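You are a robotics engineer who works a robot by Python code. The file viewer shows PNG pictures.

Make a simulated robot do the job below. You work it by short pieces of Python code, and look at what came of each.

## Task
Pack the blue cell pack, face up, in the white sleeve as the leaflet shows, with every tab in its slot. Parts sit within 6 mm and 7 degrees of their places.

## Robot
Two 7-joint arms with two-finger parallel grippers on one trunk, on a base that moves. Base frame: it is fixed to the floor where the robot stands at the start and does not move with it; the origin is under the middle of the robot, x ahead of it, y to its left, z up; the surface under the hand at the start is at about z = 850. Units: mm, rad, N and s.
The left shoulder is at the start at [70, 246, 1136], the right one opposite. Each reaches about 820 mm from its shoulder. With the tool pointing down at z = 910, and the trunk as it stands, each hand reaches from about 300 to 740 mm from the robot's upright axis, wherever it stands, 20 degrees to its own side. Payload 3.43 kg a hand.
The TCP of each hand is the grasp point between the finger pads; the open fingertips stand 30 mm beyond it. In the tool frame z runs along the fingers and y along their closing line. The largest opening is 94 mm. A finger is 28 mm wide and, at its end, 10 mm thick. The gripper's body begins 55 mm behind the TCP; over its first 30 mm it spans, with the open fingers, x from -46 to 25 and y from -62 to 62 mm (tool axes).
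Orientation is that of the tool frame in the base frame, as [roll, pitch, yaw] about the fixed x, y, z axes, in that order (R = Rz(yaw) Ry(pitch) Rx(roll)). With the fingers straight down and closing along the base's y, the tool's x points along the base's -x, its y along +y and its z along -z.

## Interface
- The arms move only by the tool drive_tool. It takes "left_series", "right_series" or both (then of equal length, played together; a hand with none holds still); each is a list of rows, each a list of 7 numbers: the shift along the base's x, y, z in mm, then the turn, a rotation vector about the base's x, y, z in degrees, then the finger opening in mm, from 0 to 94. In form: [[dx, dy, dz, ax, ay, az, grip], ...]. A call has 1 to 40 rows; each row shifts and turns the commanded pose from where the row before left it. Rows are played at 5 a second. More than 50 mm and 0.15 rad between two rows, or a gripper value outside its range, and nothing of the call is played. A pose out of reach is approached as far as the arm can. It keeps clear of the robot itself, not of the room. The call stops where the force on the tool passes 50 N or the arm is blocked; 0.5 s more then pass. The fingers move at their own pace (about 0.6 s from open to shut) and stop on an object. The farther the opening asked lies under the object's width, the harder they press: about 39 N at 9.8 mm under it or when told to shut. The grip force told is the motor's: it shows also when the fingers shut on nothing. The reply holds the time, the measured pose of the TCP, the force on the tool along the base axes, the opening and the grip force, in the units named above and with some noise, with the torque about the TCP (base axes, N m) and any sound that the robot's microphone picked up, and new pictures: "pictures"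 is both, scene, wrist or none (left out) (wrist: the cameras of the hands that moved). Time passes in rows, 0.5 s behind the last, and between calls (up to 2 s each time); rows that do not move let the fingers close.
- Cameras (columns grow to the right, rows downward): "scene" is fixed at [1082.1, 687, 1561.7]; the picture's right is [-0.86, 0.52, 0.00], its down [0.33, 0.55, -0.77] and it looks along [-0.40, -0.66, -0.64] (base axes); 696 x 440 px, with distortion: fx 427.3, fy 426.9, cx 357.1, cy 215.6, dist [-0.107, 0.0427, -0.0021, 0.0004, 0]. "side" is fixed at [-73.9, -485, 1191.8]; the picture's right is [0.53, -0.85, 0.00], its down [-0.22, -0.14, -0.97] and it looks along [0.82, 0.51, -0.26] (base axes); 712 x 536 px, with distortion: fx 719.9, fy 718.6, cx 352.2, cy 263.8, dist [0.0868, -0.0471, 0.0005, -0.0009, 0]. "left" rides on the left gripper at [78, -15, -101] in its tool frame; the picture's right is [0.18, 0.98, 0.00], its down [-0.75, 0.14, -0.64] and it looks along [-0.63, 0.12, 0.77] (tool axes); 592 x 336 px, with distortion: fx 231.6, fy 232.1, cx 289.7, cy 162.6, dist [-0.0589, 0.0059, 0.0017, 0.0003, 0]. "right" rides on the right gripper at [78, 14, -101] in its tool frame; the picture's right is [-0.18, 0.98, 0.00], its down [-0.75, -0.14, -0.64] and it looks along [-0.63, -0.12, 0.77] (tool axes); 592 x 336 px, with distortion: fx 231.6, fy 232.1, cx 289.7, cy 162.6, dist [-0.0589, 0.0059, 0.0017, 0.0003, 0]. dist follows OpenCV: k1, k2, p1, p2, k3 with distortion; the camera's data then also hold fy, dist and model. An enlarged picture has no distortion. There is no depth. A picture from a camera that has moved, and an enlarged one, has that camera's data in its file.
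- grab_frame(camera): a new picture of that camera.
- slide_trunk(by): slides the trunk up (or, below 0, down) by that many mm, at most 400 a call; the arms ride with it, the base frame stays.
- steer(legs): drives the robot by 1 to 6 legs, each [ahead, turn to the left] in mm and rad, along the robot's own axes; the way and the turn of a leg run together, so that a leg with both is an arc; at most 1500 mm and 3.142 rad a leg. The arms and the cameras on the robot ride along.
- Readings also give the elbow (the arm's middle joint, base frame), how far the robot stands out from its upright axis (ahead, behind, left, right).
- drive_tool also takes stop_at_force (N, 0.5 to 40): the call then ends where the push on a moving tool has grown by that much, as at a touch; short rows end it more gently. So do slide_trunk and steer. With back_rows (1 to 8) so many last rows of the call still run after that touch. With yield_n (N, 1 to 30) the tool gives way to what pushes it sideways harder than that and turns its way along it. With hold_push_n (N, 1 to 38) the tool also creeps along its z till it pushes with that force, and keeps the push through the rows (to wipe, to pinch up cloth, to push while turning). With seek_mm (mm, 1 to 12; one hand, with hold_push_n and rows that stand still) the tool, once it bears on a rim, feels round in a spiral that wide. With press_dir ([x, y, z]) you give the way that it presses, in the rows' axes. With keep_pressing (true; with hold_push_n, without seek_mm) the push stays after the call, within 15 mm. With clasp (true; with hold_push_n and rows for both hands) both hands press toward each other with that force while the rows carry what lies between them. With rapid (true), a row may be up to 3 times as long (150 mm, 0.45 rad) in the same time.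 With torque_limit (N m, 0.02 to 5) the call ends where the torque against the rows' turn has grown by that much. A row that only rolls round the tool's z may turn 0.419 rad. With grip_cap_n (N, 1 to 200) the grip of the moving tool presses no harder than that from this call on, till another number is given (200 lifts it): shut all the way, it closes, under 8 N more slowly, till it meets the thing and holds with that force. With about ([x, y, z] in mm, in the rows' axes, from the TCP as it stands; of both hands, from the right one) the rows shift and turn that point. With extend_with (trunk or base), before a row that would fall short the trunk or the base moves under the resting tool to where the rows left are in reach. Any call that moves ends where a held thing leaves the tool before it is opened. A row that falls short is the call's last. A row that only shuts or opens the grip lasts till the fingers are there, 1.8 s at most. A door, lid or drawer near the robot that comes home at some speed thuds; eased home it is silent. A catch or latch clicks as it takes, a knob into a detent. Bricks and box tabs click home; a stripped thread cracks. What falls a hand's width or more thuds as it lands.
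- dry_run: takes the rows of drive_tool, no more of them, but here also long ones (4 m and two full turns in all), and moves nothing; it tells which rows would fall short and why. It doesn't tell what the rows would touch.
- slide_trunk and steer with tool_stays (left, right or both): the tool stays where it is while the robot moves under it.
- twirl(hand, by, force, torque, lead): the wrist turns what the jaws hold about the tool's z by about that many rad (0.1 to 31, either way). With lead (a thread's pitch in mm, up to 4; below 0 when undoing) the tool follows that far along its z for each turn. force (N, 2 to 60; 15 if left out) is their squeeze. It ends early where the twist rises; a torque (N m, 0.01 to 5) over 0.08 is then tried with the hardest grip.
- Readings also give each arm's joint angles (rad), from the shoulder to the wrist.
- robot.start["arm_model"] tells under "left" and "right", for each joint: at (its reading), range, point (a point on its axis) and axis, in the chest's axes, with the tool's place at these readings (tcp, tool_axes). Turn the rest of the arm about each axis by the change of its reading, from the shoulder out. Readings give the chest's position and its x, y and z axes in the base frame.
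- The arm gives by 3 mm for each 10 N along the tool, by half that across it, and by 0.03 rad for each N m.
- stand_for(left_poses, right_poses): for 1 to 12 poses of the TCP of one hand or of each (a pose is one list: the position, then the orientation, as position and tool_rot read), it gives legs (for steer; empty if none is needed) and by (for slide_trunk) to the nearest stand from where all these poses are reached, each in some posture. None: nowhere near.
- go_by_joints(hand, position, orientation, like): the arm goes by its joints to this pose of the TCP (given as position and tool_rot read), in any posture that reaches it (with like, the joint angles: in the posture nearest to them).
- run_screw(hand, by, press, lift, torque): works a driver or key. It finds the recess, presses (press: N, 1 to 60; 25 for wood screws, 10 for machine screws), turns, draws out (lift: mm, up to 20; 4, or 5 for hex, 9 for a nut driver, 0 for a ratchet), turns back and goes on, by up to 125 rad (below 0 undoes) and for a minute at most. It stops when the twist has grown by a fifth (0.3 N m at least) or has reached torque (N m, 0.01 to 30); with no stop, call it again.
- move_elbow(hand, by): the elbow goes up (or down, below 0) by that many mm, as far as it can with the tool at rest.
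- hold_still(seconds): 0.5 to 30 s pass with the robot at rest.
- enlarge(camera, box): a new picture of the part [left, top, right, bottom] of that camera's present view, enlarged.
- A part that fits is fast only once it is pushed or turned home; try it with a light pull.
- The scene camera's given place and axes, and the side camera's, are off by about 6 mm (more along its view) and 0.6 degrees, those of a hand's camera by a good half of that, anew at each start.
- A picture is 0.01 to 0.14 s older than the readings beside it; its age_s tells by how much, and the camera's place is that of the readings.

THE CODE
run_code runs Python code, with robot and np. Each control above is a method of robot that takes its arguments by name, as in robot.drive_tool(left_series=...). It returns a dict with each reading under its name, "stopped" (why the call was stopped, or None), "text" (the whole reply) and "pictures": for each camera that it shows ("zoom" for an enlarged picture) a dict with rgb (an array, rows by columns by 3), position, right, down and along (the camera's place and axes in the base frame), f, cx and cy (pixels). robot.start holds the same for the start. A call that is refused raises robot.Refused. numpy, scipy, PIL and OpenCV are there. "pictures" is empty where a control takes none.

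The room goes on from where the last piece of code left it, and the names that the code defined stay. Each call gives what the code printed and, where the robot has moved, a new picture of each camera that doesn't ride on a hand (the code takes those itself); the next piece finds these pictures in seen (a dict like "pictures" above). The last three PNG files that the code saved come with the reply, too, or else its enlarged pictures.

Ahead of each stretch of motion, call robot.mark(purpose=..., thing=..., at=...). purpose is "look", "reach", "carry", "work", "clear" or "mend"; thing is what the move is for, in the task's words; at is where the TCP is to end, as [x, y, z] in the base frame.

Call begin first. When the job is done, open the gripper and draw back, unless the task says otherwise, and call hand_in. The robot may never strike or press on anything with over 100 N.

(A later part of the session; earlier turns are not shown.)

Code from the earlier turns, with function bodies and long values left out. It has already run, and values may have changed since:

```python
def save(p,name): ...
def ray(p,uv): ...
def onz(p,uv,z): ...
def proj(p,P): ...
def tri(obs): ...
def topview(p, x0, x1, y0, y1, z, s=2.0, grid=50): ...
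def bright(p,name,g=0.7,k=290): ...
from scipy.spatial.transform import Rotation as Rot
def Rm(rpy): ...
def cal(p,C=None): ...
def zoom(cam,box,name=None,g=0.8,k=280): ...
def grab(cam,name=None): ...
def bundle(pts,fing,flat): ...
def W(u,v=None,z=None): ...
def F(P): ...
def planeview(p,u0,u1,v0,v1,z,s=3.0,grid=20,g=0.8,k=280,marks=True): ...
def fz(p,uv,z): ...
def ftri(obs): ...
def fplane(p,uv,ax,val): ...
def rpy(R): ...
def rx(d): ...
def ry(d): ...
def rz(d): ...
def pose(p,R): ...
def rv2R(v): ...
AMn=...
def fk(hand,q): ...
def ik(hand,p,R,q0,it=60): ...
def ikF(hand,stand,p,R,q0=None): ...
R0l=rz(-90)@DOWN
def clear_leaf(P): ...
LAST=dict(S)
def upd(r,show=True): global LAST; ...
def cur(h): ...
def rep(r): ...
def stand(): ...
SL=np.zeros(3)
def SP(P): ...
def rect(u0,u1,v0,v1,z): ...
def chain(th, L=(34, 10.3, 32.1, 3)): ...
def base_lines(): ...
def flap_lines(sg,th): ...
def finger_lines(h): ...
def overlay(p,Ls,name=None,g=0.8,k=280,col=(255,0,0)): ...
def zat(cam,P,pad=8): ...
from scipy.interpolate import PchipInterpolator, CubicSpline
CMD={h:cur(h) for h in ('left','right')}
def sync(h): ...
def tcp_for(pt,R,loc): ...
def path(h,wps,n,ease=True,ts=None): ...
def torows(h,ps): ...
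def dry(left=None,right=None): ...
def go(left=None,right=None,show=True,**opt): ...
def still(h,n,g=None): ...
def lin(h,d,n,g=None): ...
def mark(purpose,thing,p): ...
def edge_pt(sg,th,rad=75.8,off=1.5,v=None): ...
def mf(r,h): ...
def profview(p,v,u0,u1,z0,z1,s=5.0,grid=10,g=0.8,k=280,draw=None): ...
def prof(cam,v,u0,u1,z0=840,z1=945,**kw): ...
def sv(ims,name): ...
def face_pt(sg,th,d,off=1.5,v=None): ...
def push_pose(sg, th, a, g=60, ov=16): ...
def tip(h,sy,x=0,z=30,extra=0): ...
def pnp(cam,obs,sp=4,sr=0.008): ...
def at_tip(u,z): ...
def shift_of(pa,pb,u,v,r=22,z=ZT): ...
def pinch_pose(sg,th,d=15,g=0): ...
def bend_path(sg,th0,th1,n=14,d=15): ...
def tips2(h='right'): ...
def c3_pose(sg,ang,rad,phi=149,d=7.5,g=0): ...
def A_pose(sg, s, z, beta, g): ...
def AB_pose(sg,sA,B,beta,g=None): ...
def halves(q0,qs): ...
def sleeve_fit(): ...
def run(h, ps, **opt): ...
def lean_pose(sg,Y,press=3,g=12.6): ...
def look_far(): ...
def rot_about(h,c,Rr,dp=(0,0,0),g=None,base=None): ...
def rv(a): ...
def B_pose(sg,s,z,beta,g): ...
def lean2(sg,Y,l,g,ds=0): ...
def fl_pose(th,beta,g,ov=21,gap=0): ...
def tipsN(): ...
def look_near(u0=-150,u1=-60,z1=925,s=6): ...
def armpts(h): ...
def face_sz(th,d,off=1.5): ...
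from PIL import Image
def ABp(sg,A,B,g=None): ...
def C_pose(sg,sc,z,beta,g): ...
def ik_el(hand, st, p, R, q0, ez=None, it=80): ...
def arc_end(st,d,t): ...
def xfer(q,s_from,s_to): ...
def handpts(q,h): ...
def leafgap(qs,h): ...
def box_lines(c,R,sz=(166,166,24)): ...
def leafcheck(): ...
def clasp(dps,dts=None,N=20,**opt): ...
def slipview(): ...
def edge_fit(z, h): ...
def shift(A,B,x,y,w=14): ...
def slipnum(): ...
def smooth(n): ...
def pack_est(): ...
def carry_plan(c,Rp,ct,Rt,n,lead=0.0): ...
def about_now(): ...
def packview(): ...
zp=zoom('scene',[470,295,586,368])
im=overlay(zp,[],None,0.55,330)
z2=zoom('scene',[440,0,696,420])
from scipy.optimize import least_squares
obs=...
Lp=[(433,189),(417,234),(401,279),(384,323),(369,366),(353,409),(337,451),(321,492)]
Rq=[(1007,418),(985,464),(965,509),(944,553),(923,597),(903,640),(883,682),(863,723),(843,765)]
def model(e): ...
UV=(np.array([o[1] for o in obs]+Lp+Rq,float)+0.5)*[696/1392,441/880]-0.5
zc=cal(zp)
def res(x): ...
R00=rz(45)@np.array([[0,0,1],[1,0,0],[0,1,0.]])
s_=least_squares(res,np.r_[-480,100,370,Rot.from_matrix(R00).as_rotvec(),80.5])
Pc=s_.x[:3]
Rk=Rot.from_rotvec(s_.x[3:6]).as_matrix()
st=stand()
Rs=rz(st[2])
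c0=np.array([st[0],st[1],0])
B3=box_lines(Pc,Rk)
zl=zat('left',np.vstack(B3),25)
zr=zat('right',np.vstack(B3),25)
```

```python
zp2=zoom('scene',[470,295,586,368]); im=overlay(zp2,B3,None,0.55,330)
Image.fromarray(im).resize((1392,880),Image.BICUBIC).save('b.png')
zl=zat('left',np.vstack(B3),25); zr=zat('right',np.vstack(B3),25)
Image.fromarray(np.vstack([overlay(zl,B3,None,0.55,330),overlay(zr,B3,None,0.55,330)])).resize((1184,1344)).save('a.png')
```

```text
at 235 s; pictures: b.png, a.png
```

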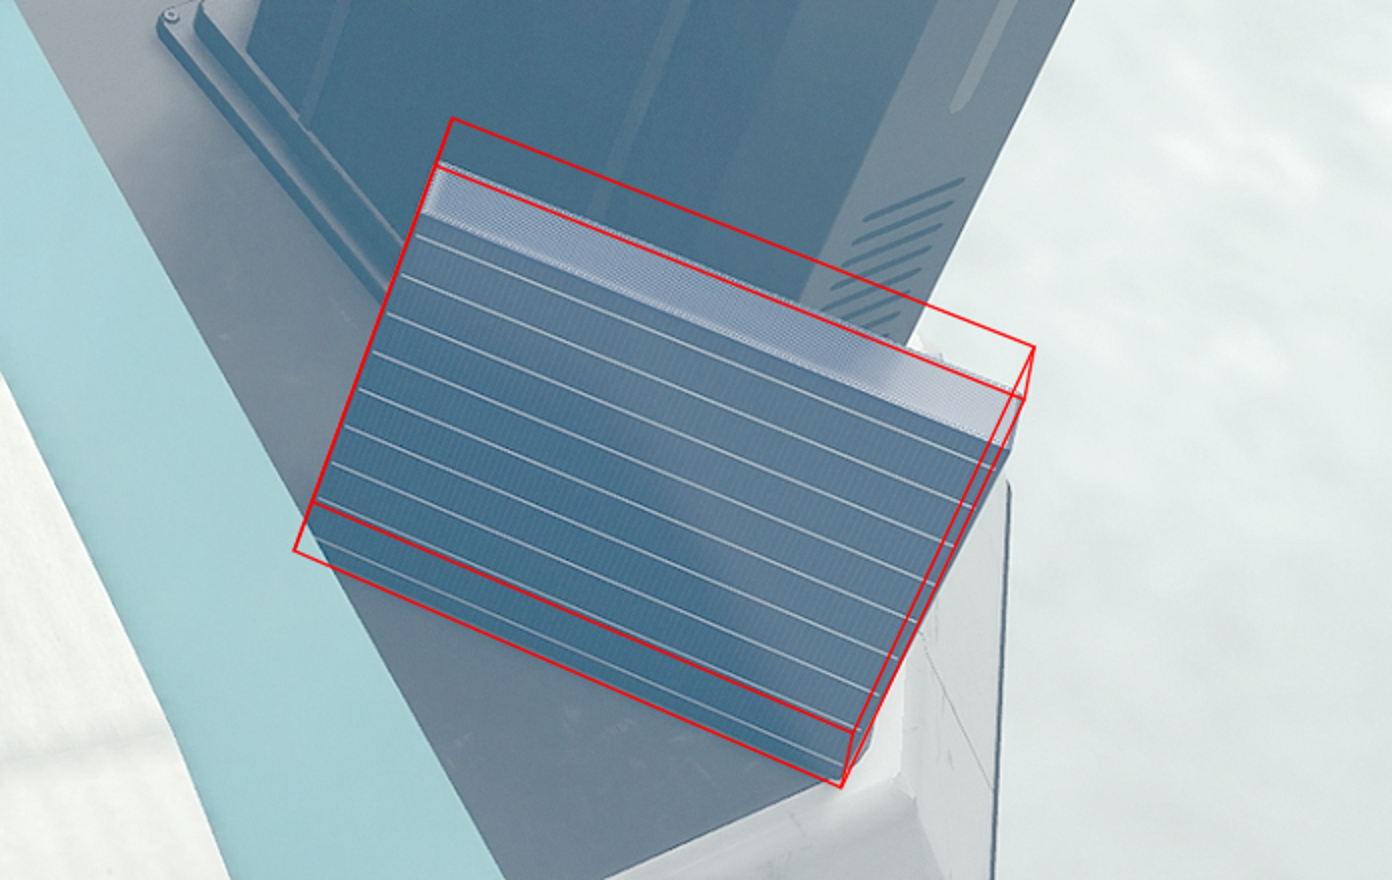

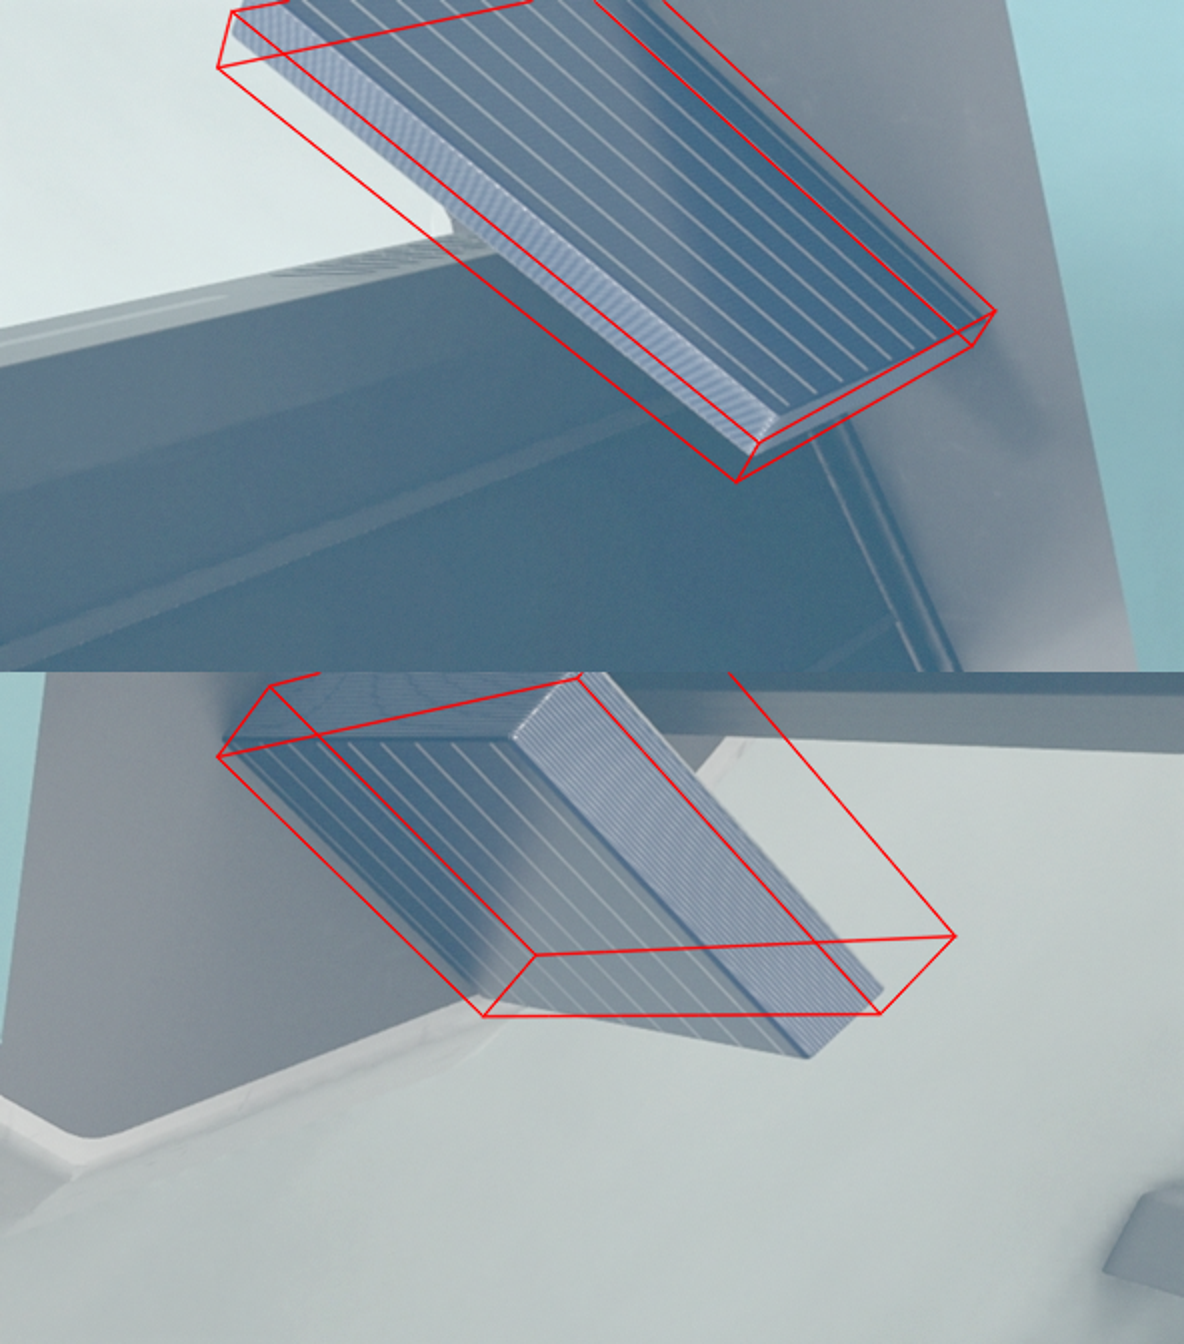

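```python
o_s=[((-83,83,12),(418,213)),((83,83,12),(1011,451)),((83,-83,12),(841,785)),((-83,83,-12),(436,158)),((83,83,-12),(1025,393))]
o_r=[((-83,83,12),(512,739-672)),((83,83,12),(808,1062-672)),((83,83,-12),(886,990-672)),((-83,-83,12),(221,738-672)),((83,-83,12),(486,1000-672))]
def uvs(o,sc): return (np.array([x[1] for x in o],float)+0.5)*sc-0.5
def res(x):
    R=Rot.from_rotvec(x[3:6]).as_matrix(); out=[]
    for pic,o,sc in ((zp2,o_s,[696/1392,441/880]),(zr,o_r,[.5,.5])):
        out.append((proj(cal(pic),W(x[:3]+np.array([k[0] for k in o],float)@R.T))-uvs(o,sc)).ravel())
    return np.concatenate(out)
s_=least_squares(res,np.r_[Pc,Rot.from_matrix(Rk).as_rotvec()]); print(s_.x,s_.fun)
Pc=s_.x[:3]; Rk=Rot.from_rotvec(s_.x[3:6]).as_matrix(); print(np.round(Rk,3).tolist())
print('robot frame',Rs.T@(Pc-c0),np.round(Rs.T@Rk,3).tolist())
B3=box_lines(Pc,Rk); print((np.vstack(B3[:2])-c0)@Rs)
zd=Pc[2]-83
for nm,uv,dz in (('flange corner',(160,32),0),('col front right',(248,52),18),('deck edge',(700,838),0),('deck corner',(895,778),0)):
    print(nm,(fz(zp2,np.array(uv)/2,zd+dz)-c0)@Rs)
# overlay a guess of column and chest
def rb(x0,x1,y0,y1,z0,z1): return box_lines(c0+Rs@np.array([(x0+x1)/2,(y0+y1)/2,(z0+z1)/2]),Rs,(x1-x0,y1-y0,z1-z0))
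z2=zoom('scene',[440,0,696,420]); Image.fromarray(overlay(z2,rb(-200,-70,-100,100,zd,850)+rb(-60,140,-140,140,1075,1340)+B3,None,0.55,330)).resize((1392,880),Image.BICUBIC).save('b.png')
for uv in ((1240,512),(1390,650),(1175,412)): print((fz(z2,np.array(uv)/2,0)-c0)@Rs)
```

```text
[-512.63  101.09  332.51    0.7     1.76    1.8 ] [-0.41  0.39 -1.35  1.44 -1.03  0.56  0.93  0.12 -1.09 -0.09 -0.62 -0.05  0.79  0.87  2.33 -0.09  1.05  0.09 -0.14  0.22]
[[-0.729, -0.012, 0.685], [0.685, -0.02, 0.729], [0.005, 1.0, 0.023]]
robot frame [-24.19 125.54 332.51] [[-0.603, -0.015, 0.798], [0.798, -0.018, 0.602], [0.005, 1.0, 0.023]]
[[-85.06 183.09 415.6 ]
 [-82.5  186.02 249.65]
 [ 17.53  53.54 248.86]
 [ 14.96  50.61 414.81]
 [-85.06 183.09 415.6 ]
 [-65.91 197.55 416.16]
 [-63.35 200.47 250.2 ]
 [ 36.68  68.   249.41]
 [ 34.11  65.07 415.37]
 [-65.91 197.55 416.16]]
flange corner [ -49.37 -121.22  249.51]
col front right [-59.87 -91.37 267.51]
deck edge [-13.61 197.06 249.51]
deck corner [-81.95 204.26 249.51]
[-1303.95  -192.02     0.  ]
[-1211.66   259.83     0.  ]
[-1520.91  -585.38     0.  ]
at 235 s; pictures: b.png
```

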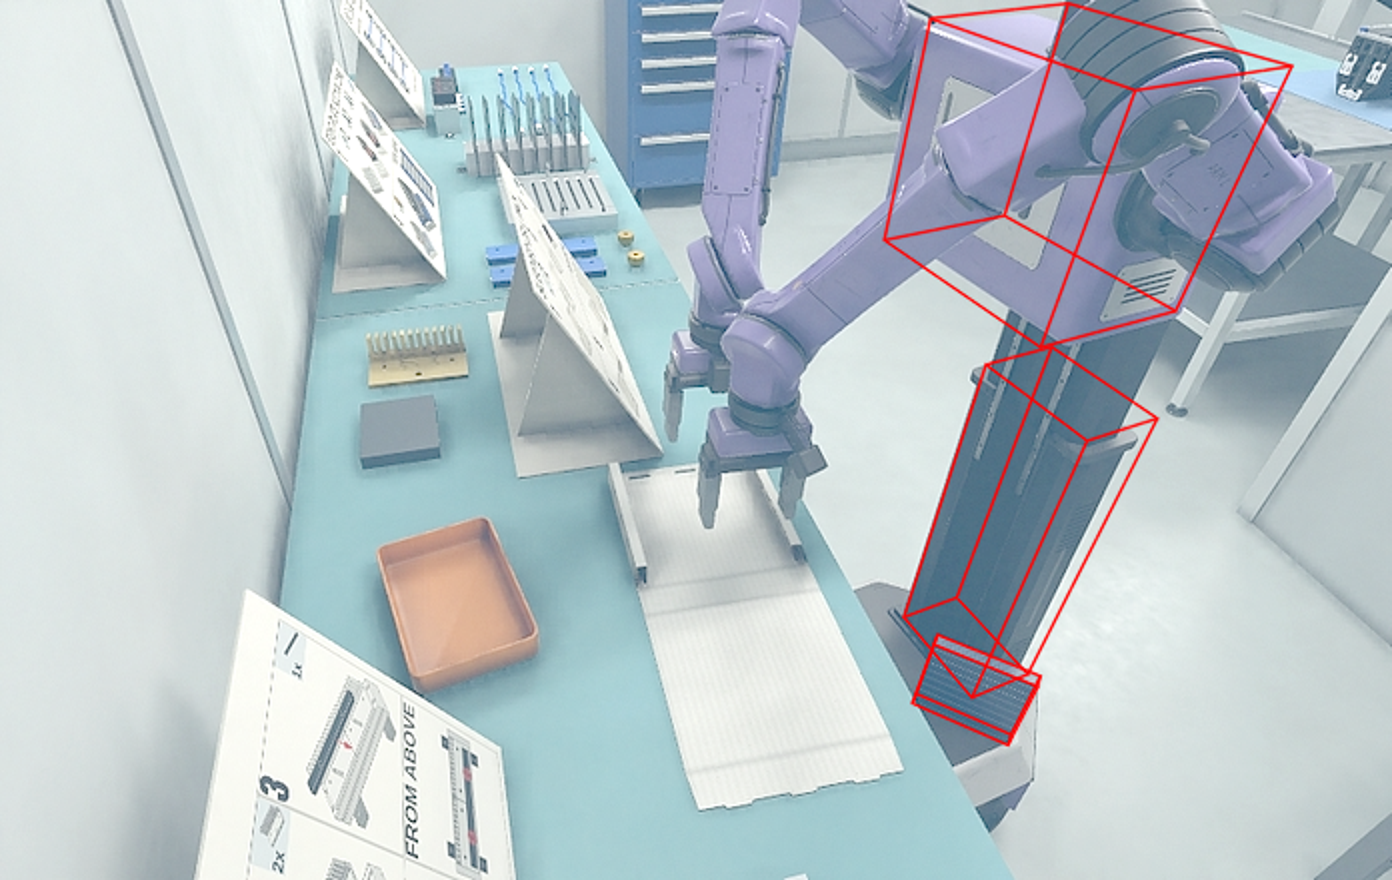

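```python
nrm=np.array([Rk[0,2],Rk[1,2],0]); nrm/=np.linalg.norm(nrm); up=np.array([0,0,1.]); Xp=np.cross(up,nrm)
Rk=np.stack([Xp,up,nrm],1); print(Rk)
def grasp_rel(phi,sy,rad=64):
    f=np.radians(phi); zt=-np.array([np.cos(f),np.sin(f),0]); yt=np.array([0,0,sy*1.]); return -zt*rad,np.stack([np.cross(yt,zt),yt,zt],1)
RB=lambda x,y,z: c0+Rs@np.array([x,y,z],float)
rng=np.random.default_rng(0); rg=AMn['left']['rg']
for sy in (1,-1):
    gp,gR=grasp_rel(18,sy); p_=Pc+Rk@gp; R_=Rk@gR
    sols=[]
    for k in range(25):
        q0=rg[:,0]+(rg[:,1]-rg[:,0])*(0.1+0.8*rng.random(7))
        q,e,P,m=ikF('left',(st[0],st[1],st[2],880),p_,R_,q0)
        if e<1: sols.append((round(m,2),np.round(q,2).tolist(),np.round((P[3]-c0)@Rs).tolist()))
    print('sy',sy)
    for s__ in sorted(sols,reverse=True)[:8]: print('  ',s__)
print(LAST['left_joint angles'],rg.tolist())
```

```text
[[-0.73  0.    0.68]
 [ 0.68  0.    0.73]
 [ 0.    1.    0.  ]]
sy 1
   (np.float64(0.62), [0.18, 0.47, 0.37, 1.31, -2.25, 2.13, -1.62], [91.0, 369.0, 617.0])
   (np.float64(0.57), [0.14, 0.55, 0.49, 1.31, -2.29, 2.02, -1.56], [80.0, 385.0, 625.0])
   (np.float64(0.54), [0.11, 0.59, 0.57, 1.31, -2.32, 1.95, -1.52], [73.0, 395.0, 630.0])
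   (np.float64(0.51), [0.08, 0.63, 0.64, 1.31, -2.35, 1.9, -1.49], [66.0, 402.0, 635.0])
   (np.float64(0.42), [-0.03, 0.72, 0.85, 1.31, -2.44, 1.75, -1.39], [44.0, 421.0, 649.0])
   (np.float64(0.34), [-0.14, 0.78, 1.04, 1.31, -2.53, 1.65, -1.31], [25.0, 432.0, 660.0])
   (np.float64(0.18), [-0.06, 0.74, 0.91, 1.31, 1.72, -1.72, 2.82], [38.0, 425.0, 652.0])
   (np.float64(0.18), [-0.07, 0.75, 0.94, 1.31, 1.7, -1.71, 2.82], [36.0, 426.0, 654.0])
sy -1
   (np.float64(1.06), [-0.09, 0.76, 0.97, 1.31, 1.67, -1.69, -0.32], [32.0, 428.0, 656.0])
   (np.float64(0.77), [0.11, 0.59, 0.57, 1.31, 2.09, -1.95, -0.25], [73.0, 395.0, 630.0])
   (np.float64(0.7), [-0.45, 0.84, 1.54, 1.31, 1.21, -1.44, -0.29], [-24.0, 443.0, 687.0])
   (np.float64(0.61), [0.18, 0.48, 0.39, 1.31, -2.25, 2.12, 1.53], [90.0, 370.0, 618.0])
   (np.float64(0.56), [0.13, 0.57, 0.53, 1.31, -2.3, 1.99, 1.6], [77.0, 390.0, 627.0])
   (np.float64(0.48), [0.05, 0.66, 0.71, 1.31, -2.38, 1.85, 1.69], [59.0, 409.0, 639.0])
   (np.float64(0.27), [2.64, 2.3, -1.53, 1.31, 1.15, -1.42, -0.27], [-32.0, 443.0, 691.0])
   (np.float64(0.26), [2.71, 2.3, -1.63, 1.31, 1.22, -1.45, -0.29], [-22.0, 443.0, 686.0])
[2.236, 0.15, 0.466, 1.85, -0.679, -0.721, -0.649] [[-1.15192, 2.96706], [-0.40143, 2.56563], [-2.56563, 2.56563], [0.03491, 2.51327], [-2.86234, 2.86234], [-2.86234, 2.86234], [-3.00197, 3.00197]]
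at 235 s; pictures: none, as the robot has not moved
```

```python
sync('left'); sync('right')
PHI=18; gp,gR=grasp_rel(PHI,-1,66); pG=Pc+Rk@gp; RG=Rk@gR; DZ=370
pPre=pG-RG[:,2]*105
st=stand(); qn=np.array(LAST['left_joint angles'])
qP,e,P,m=ikF('left',st,pPre+[0,0,DZ],RG,[-0.09,0.76,0.97,1.31,1.67,-1.69,-0.32]); print(qP,e,m,pPre)
def fkF(h,st,q):
    Rs=rz(st[2]); c=np.array([st[0],st[1],st[3]]); t,R,P,A=fk(h,q); return c+Rs@t,Rs@R,P@Rs.T+c
def table_gap(P): # distance of points to the bench top slab and its apron
    du=np.maximum(-132-P[:,0],0); dz=np.maximum(np.maximum(P[:,2]-890,780-P[:,2]),0); return np.hypot(du,dz).min()
for s in np.linspace(0,1,11):
    p_,R_,P=fkF('left',st,qn+(qP-qn)*s); print(round(s,1),p_,R_[:,2],R_[:,0],'elbow',P[3],round(table_gap(handpts((p_,R_,70),'l'))))
```

```text
[-0.31  0.88  1.09  1.19  1.6  -1.9  -0.14] 3.277751430536795e-13 0.8378369861067553 [-631.16  212.44  385.35]
0.0 [-26.43 179.78 959.84] [ 0.03  0.01 -1.  ] [0.04 1.   0.01] elbow [-205.8   306.79 1406.72] 38
0.1 [-94.69 148.89 894.95] [-0.28 -0.16 -0.95] [-0.21  0.97 -0.1 ] elbow [-180.43  330.67 1340.09] 0
0.2 [-166.67  115.57  853.29] [-0.53 -0.35 -0.77] [-0.45  0.89 -0.09] elbow [-173.76  351.19 1268.88] 0
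0.3 [-232.67   84.38  831.56] [-0.67 -0.55 -0.5 ] [-0.65  0.76  0.02] elbow [-186.11  368.2  1198.66] 0
0.4 [-287.1    60.37  821.74] [-0.65 -0.73 -0.19] [-0.76  0.62  0.22] elbow [-216.17  381.85 1134.8 ] 46
0.5 [-330.48   48.02  814.22] [-0.48 -0.87  0.08] [-0.76  0.47  0.45] elbow [-261.13  392.54 1082.01] 83
0.6 [-369.17   50.43  801.75] [-0.21 -0.95  0.25] [-0.67  0.32  0.67] elbow [-316.99  400.86 1043.9 ] 139
0.7 [-412.71   68.98  782.66] [ 0.11 -0.96  0.27] [-0.49  0.18  0.85] elbow [-378.91  407.55 1022.67] 212
0.8 [-469.65  103.36  761.84] [ 0.4  -0.9   0.16] [-0.26  0.05  0.96] elbow [-441.72  413.42 1018.91] 281
0.9 [-543.62  152.    749.09] [ 0.6  -0.79 -0.05] [-0.01 -0.08  1.  ] elbow [-500.37  419.25 1031.62] 357
1.0 [-631.16  212.44  755.35] [ 0.69 -0.65 -0.31] [ 0.23 -0.21  0.95] elbow [-550.48  425.68 1058.33] 444
at 235 s; pictures: none, as the robot has not moved
```

```python
R1=fkF('left',st,qn+(qP-qn)*0.18)[1]; R2=fkF('left',st,qn+(qP-qn)*0.5)[1]
def zx(z,x):
    z=np.array(z,float); z/=np.linalg.norm(z); x=np.array(x,float); x-=z*(x@z); x/=np.linalg.norm(x); return np.stack([x,np.cross(z,x),z],1)
w1=(np.array([-190,300,955.]),zx([-0.1,-0.4,-0.9],[-0.5,0.85,-0.3]),75)
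w2=(np.array([-440,350,850.]),zx([0.3,-0.65,-0.7],[-0.8,-0.45,0.2]),70)
w3=(pPre+[0,0,DZ],RG,62)
psl=path('left',[w1,w2,w3],28)
def follow(h,st,ps,q0,show=3):
    q=np.array(q0,float); out=[]
    for i,(p_,R_,g_) in enumerate(ps):
        q,e,P,m=ikF(h,st,p_,R_,q); out.append((q,e,P,m))
        if show and (i%show==0 or i==len(ps)-1): print(i,p_,q,round(e,1),round(m,2),'elbow',P[3],round(table_gap(handpts((p_,R_,g_),'l'))))
    return out
o=follow('left',st,psl,qn)
rw=np.array(torows('left',psl)); print(np.linalg.norm(rw[:,:3],axis=1).max(),np.linalg.norm(rw[:,3:6],axis=1).max())
dry(left=psl+[(pG+[0,0,DZ],RG,62)])
```

```text
0 [-36.96 189.55 959.27] [ 2.22  0.25  0.49  1.89 -0.75 -0.76 -0.59] 0.0 0.63 elbow [-211.76  335.48 1399.8 ] 38
3 [-99.77 243.38 958.35] [ 2.24  0.67  0.46  2.08 -0.88 -0.84 -0.49] 0.0 0.43 elbow [-272.12  437.59 1375.17] 32
6 [-182.65  297.45  955.36] [ 2.24  1.42  0.48  2.23 -0.99 -1.25 -0.33] 0.0 0.28 elbow [-428.96  526.47 1263.79] 26
9 [-269.31  323.    937.95] [ 1.85  1.98  0.8   2.33 -1.   -1.45 -0.09] 0.0 0.18 elbow [-571.96  491.37 1203.11] 99
12 [-355.    342.17  896.4 ] [ 1.29  2.14  0.97  2.28 -0.85 -1.05 -0.26] 0.0 0.24 elbow [-616.47  466.65 1271.39] 179
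15 [-434.87  349.97  852.4 ] [ 1.    2.11  0.81  2.12 -0.32 -0.74 -0.64] 0.0 0.39 elbow [-602.12  472.19 1301.93] 255
18 [-505.87  333.09  819.15] [ 1.14  1.89  0.37  1.84  0.31 -1.   -0.71] 0.0 0.67 elbow [-571.31  495.74 1258.63] 321
21 [-563.99  291.01  790.63] [ 1.79  1.96 -0.44  1.58  0.53 -1.26 -0.43] 0.0 0.6 elbow [-596.21  475.98 1196.57] 377
24 [-606.33  245.08  768.76] [ 2.08  2.15 -0.82  1.35  0.69 -1.46 -0.17] 0.0 0.42 elbow [-621.    439.61 1146.65] 421
27 [-631.16  212.44  755.35] [ 2.24  2.27 -1.08  1.19  0.89 -1.61 -0.02] 0.0 0.3 elbow [-626.    412.23 1111.16] 446
33.77890609031959 11.236021321584607
every row is in reach
at 235 s; pictures: scene, side
```

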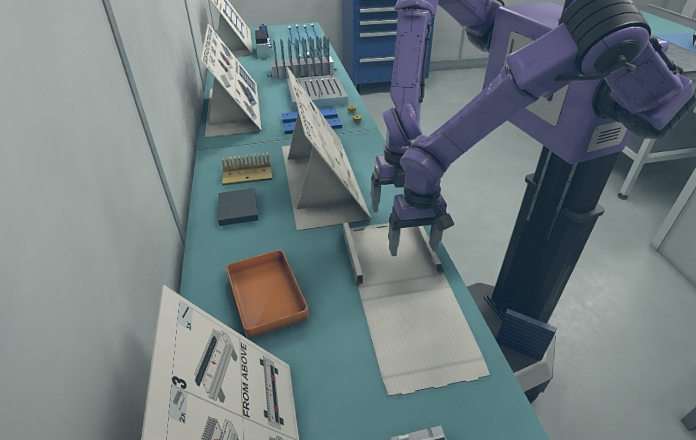

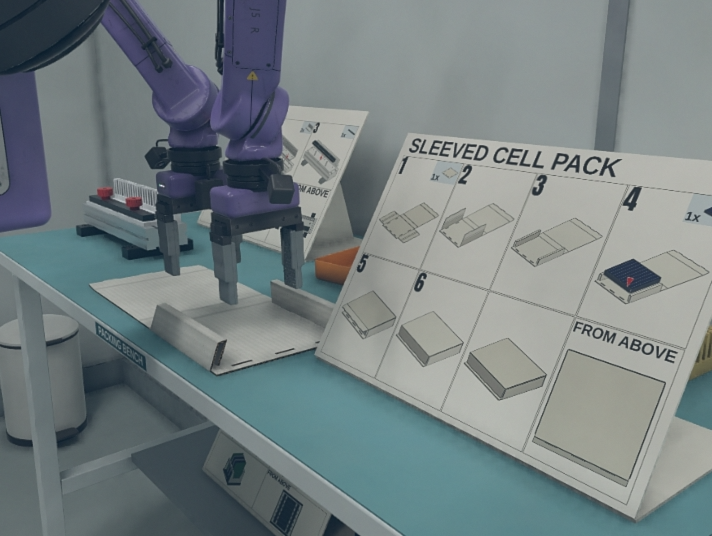

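```python
qa=qn+(qP-qn)*0.22; qb=qn+(qP-qn)*0.6
qa,e1,_,_=ikF('left',st,[-195,190,925],fkF('left',st,qa)[1],qa); qb,e2,_,_=ikF('left',st,[-385,170,790],fkF('left',st,qb)[1],qb); print(qa,qb,e1,e2)
def jpath(h,st,qs,n,g0,g1):
    qs=np.array(qs); f=PchipInterpolator(np.linspace(0,1,len(qs)),qs); ss=np.linspace(0,1,200); PP=[fkF(h,st,q)[:2] for q in f(ss)]
    d=[max(np.linalg.norm(b[0]-a[0]),250*Rot.from_matrix(b[1]@a[1].T).magnitude()) for a,b in zip(PP,PP[1:])]; L=np.r_[0,np.cumsum(d)]
    t=np.arange(1,n+1)/n; t=0.35*t+0.65*(3*t**2-2*t**3); s=np.interp(t*L[-1],L,ss)
    dp=CMD[h][0]-PP[0][0]; dR=Rot.from_matrix(CMD[h][1]@PP[0][1].T).as_rotvec(); out=[]
    for si,ti in zip(s,t):
        p_,R_,_=fkF(h,st,f(si)); out.append((p_+dp*(1-ti),Rot.from_rotvec(dR*(1-ti)).as_matrix()@R_,g0+(g1-g0)*ti))
    return out
psl=jpath('left',st,[qn,qa,qb,qP],34,80,62)
o=follow('left',st,psl,qn)
rw=np.array(torows('left',psl)); print(np.linalg.norm(rw[:,:3],axis=1).max(),np.linalg.norm(rw[:,3:6],axis=1).max())
print([int(np.linalg.norm(handpts(a,'l')[:,None]-np.vstack([handpts(CMD['right'],'r'),armpts('right')])[None],axis=2).min()) for a in psl])
dry(left=psl+[(pG+[0,0,DZ],RG,62)])
q,e,P,m=ikF('right',(st[0],st[1],st[2],st[3]-DZ),*CMD['right'][:2],LAST['right_joint angles']); print(q,e,m,P[3],clear_leaf(P))
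dry(right=lin('right',[0,0,DZ],8))
```

```text
[ 1.97  0.58  0.49  1.95 -0.19 -1.13 -0.53] [ 0.71  0.77  0.8   1.33  0.71 -1.76 -0.22] 1.3923737144427707e-13 1.2058310082691391e-13
0 [-33.49 183.01 958.46] [ 2.2   0.24  0.51  1.85 -0.73 -0.8  -0.58] 0.0 0.64 elbow [-206.94  330.34 1395.65] 38
3 [-74.93 195.49 949.84] [ 2.11  0.45  0.59  1.91 -0.71 -0.96 -0.47] 0.0 0.61 elbow [-219.61  385.49 1366.37] 21
6 [-129.34  198.04  935.08] [ 2.    0.6   0.62  1.93 -0.56 -1.09 -0.41] 0.0 0.58 elbow [-232.44  422.14 1332.29] 0
9 [-193.9   188.31  924.5 ] [ 1.87  0.69  0.62  1.94 -0.32 -1.22 -0.37] 0.0 0.58 elbow [-241.92  443.81 1296.02] 23
12 [-240.1   176.05  899.41] [ 1.64  0.7   0.62  1.82 -0.02 -1.36 -0.37] 0.0 0.7 elbow [-239.38  446.41 1242.42] 0
15 [-282.21  171.24  854.35] [ 1.33  0.68  0.62  1.61  0.31 -1.53 -0.35] 0.0 0.91 elbow [-249.59  440.92 1170.04] 41
18 [-342.6   171.84  807.76] [ 0.97  0.7   0.66  1.41  0.62 -1.71 -0.29] 0.0 1.1 elbow [-293.25  436.34 1098.16] 98
21 [-410.35  166.63  782.32] [ 0.61  0.76  0.77  1.31  0.87 -1.8  -0.22] 0.0 1.06 elbow [-362.53  436.22 1053.23] 197
24 [-476.09  171.02  766.08] [ 0.25  0.83  0.95  1.25  1.05 -1.83 -0.17] 0.0 1.03 elbow [-437.99  436.04 1038.23] 291
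27 [-540.01  185.28  756.19] [-0.07  0.87  1.12  1.21  1.2  -1.84 -0.14] 0.0 1.03 elbow [-501.75  433.51 1044.87] 355
30 [-594.52  201.13  753.71] [-0.28  0.89  1.21  1.19  1.36 -1.84 -0.13] 0.0 0.87 elbow [-541.56  429.96 1057.69] 409
33 [-631.16  212.44  755.35] [-0.39  0.9   1.21  1.19  1.5  -1.85 -0.14] 0.0 0.77 elbow [-560.14  427.25 1065.84] 446
26.487224793530682 8.96462968694378
[61, 67, 73, 79, 85, 88, 93, 99, 106, 113, 116, 120, 125, 137, 156, 179, 198, 223, 253, 285, 310, 329, 350, 372, 395, 418, 439, 461, 481, 501, 519, 534, 547, 558]
every row is in reach
[ 2.5   0.29  1.2   1.46 -0.07 -2.    0.33] 5.955433342649105e-14 0.47148543657983355 [-169.69 -273.69 1100.97] 165.7177784106602
every row is in reach
at 235 s; pictures: scene, side
```

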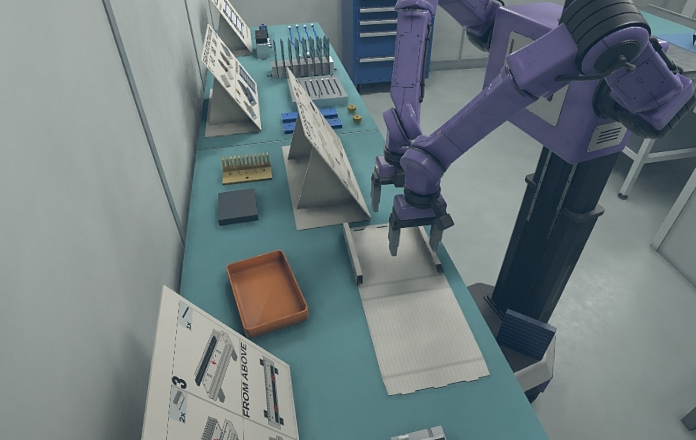

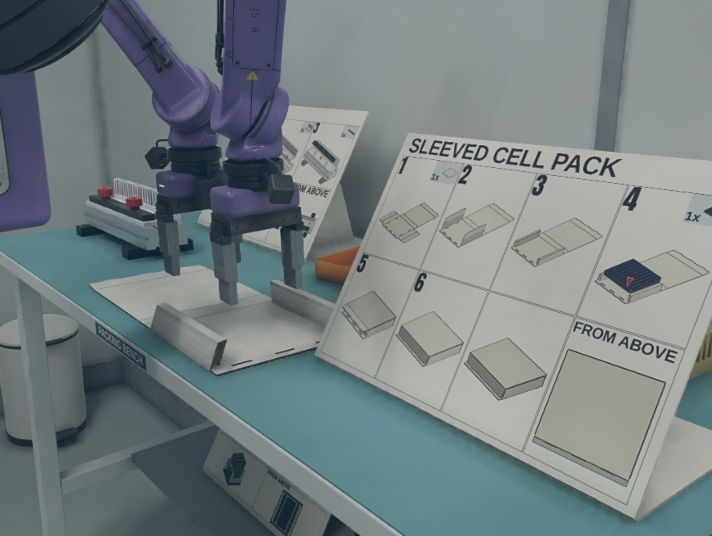

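```python
x=sleeve_fit(); SL[:]=x
sv([prof('scene',191,60,130,840,910,s=6),prof('scene',191,-130,-60,840,910,s=6),prof('side',16,-130,-60,840,910,s=6)],'b.png')
zz=zoom('right',[110,20,490,240]); a=overlay(zz,base_lines(),None,0.7,300)
zz=zoom('left',[110,20,490,240]); b=overlay(zz,[],None,0.7,300)
Image.fromarray(np.vstack([a,b])).resize((1184,1344),Image.BICUBIC).save('a.png')
z=zat('scene',SP([[-100,10,850],[-75,10,850],[-100,195,895],[-75,195,850]]),6); overlay(z,[],'c.png',0.7,300);
```

```text
85 445 9.3 -3.3 0.94
    -85 445 9.7 2.0 0.95
    -52 14 -4.7 2.0 0.93
    -15 14 -4.7 0.3 0.97
SL [-5.17, -0.3, -1.89]
at 235 s; pictures: b.png, a.png, c.png
```

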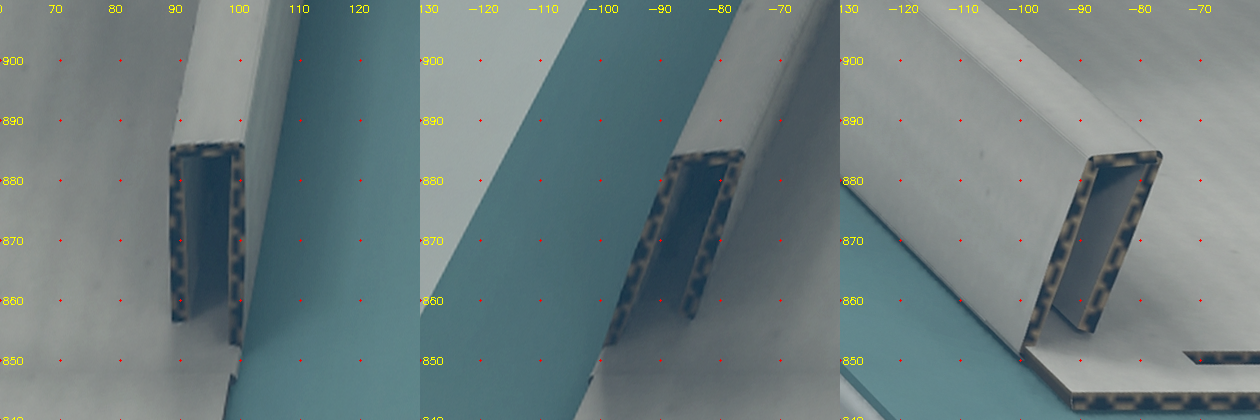

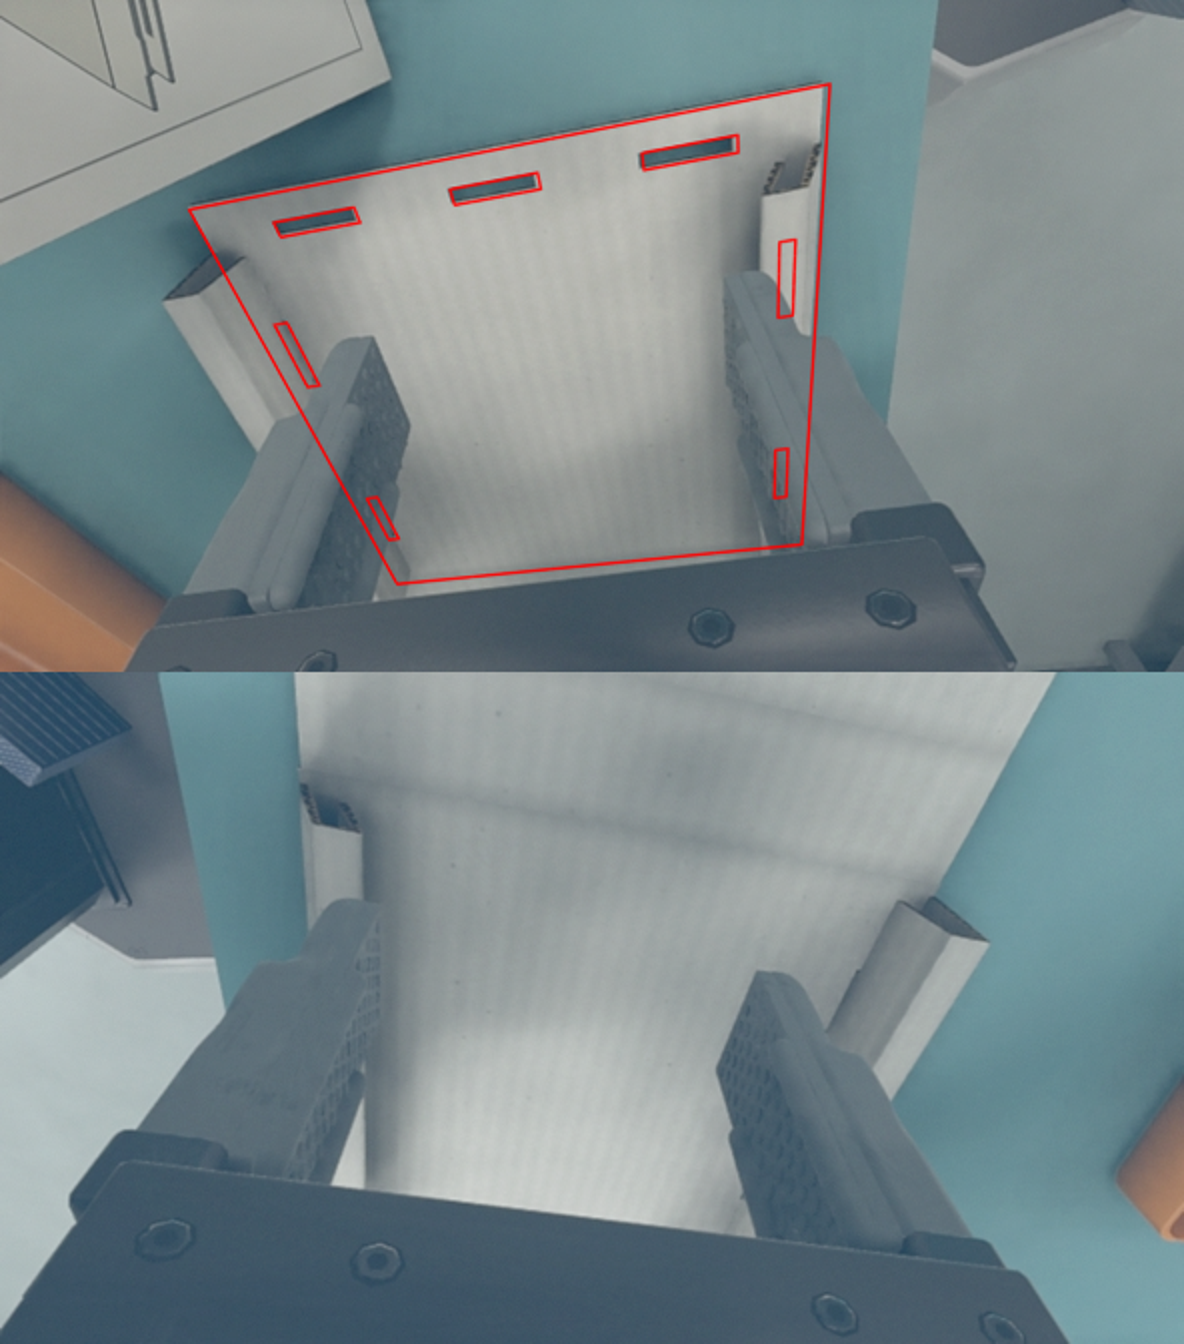

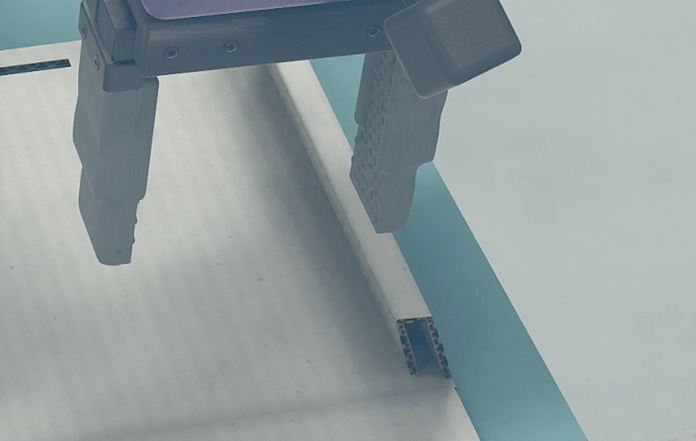

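```python
sync('left'); sync('right')
RL=rz(SL[2])@R0l
psl=path('left',[(SP([-15,213,905]),RL,80),(SP([-15,214,884]),RL,80)],10)+[(SP([-15,214,879]),RL,80),(SP([-15,214,874.5]),RL,80)]
psr=path('right',[B_pose(-1,77,56,-13,42),B_pose(-1,81,39.5,-13,40)],10)+[B_pose(-1,81.3,37.5,-13,40),B_pose(-1,81.6,36,-13,40)]
print([int(np.linalg.norm(handpts(a,'l')[:,None]-handpts(b,'r')[None],axis=2).min()) for a,b in zip(psl,psr)])
mark('mend','near side wall of the white sleeve',psr[-1][0])
r=go(left=psl,right=psr)
sv([prof('side',16,-130,-50,840,925,s=6,draw=tipsN()),prof('side',84,-130,-50,840,925,s=6,draw=tipsN())],'a.png'); print(np.round(tipsN(),1).tolist())
```

```text
[53, 49, 48, 43, 33, 27, 24, 23, 24, 24, 24, 24]
t 238.1 stopped: None
   left [-12.23 214.21 883.2 ] z [0.001, 0.006, -1.0] y [1.0, -0.029, 0.001] g 78.8 gf 0.0 F [-1.72  2.9  25.1 ] M [0.01, 0.15, -0.01]
   right [-97.05  98.57 920.2 ] z [-0.222, 0.015, -0.975] y [-0.974, 0.034, 0.223] g 41.7 gf 0.1 F [ 0.44 -0.69  3.3 ] M [-0.07, -0.09, 0.04]
   left joints allow a turn about the tool's z of : [2.618, -3.491]
   right joints allow a turn about the tool's z of : [0.698, -2.443]
   err left [0.87 0.13 8.7 ] [ 0.34 -0.04  0.24]
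   err right [-0.83 -2.18 -0.33] [ 0.4  -0.15 -0.19]
[[-122.1, 895.6], [-131.9, 897.8], [-81.4, 886.3], [-71.7, 884.1]]
at 238 s; pictures: scene, side, a.png
```

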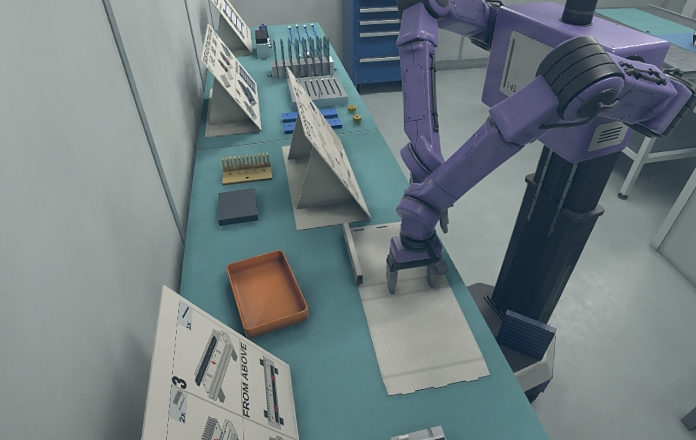

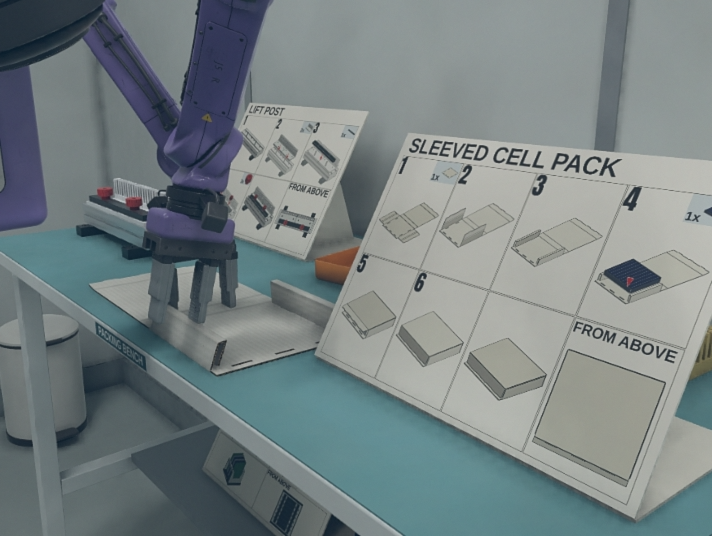

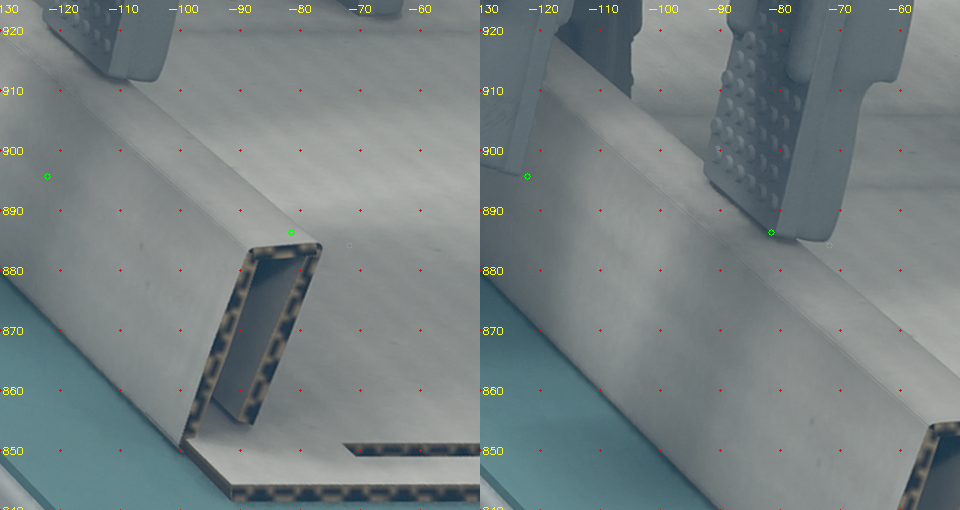

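```python
K=[(83,33),(84.5,30),(86,27),(88,26.3),(90,26.3),(92,26.3),(93.5,26.3),(95,26.3)]
qs=[B_pose(-1,s,z,-13,40) for s,z in K]
mark('mend','near side wall of the white sleeve',qs[-1][0])
r=run('right',qs)
sv([prof('side',16,-130,-50,840,925,s=6,draw=tipsN()),prof('side',84,-130,-50,840,925,s=6,draw=tipsN())],'a.png'); print(np.round(tipsN(),1).tolist())
```

```text
t 240.1 stopped: None
   left [-12.33 214.17 883.2 ] z [-0.0, 0.006, -1.0] y [1.0, -0.031, -0.001] g 78.8 gf 0.0 F [-2.13  4.77 23.5 ] M [-0.01, 0.19, -0.02]
   right [-105.03  100.32  919.9 ] z [-0.195, 0.013, -0.981] y [-0.98, 0.034, 0.195] g 39.0 gf 1.4 F [ 8.07 -2.03 24.8 ] M [-0.19, -0.7, 0.0]
   right joints allow a turn about the tool's z of : [0.698, -3.491]
[[-128.1, 894.3], [-137.9, 896.2], [-89.9, 886.7], [-80.0, 884.7]]
at 240 s; pictures: scene, side, a.png
```

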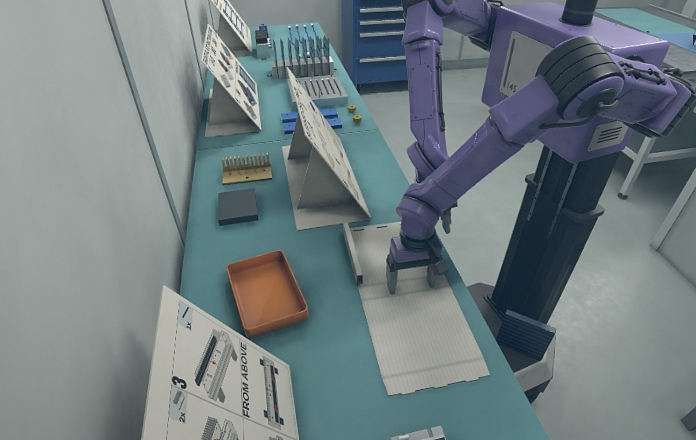

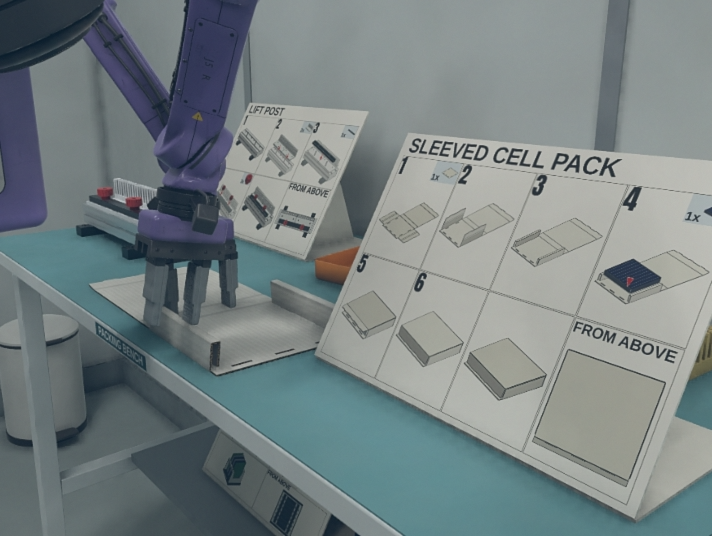

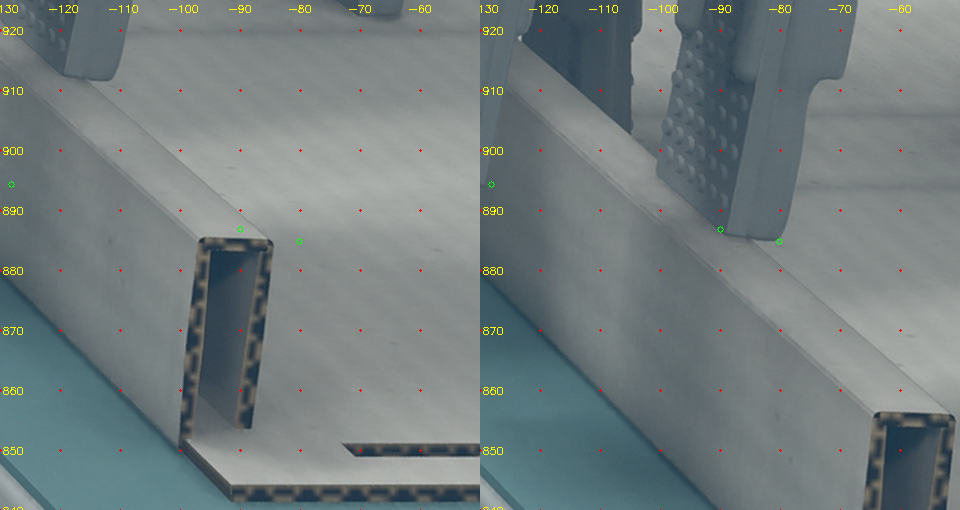

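```python
qs=[B_pose(-1,s,z,-12.5,40) for s,z in [(96.3,26.6),(97.6,26.8),(98.9,27)]]
mark('mend','near side wall of the white sleeve',qs[-1][0])
r=run('right',qs)
sv([prof('side',16,-130,-50,840,925,s=6,draw=tipsN()),prof('side',84,-130,-50,840,925,s=6,draw=tipsN())],'a.png'); print(np.round(tipsN(),1).tolist())
```

```text
t 241.3 stopped: None
   left [-12.3  214.08 883.2 ] z [-0.0, 0.006, -1.0] y [1.0, -0.031, -0.001] g 78.8 gf 0.1 F [ 0.05  3.92 22.3 ] M [-0.0, 0.13, -0.02]
   right [-110.81  100.27  920.2 ] z [-0.192, 0.012, -0.981] y [-0.981, 0.034, 0.192] g 38.7 gf 0.1 F [ 5.23 -3.94 25.8 ] M [-0.18, -0.67, -0.19]
   right joints allow a turn about the tool's z of : [0.524, -3.491]
[[-133.7, 894.5], [-143.5, 896.4], [-95.7, 887.0], [-85.9, 885.1]]
at 241 s; pictures: scene, side, a.png
```

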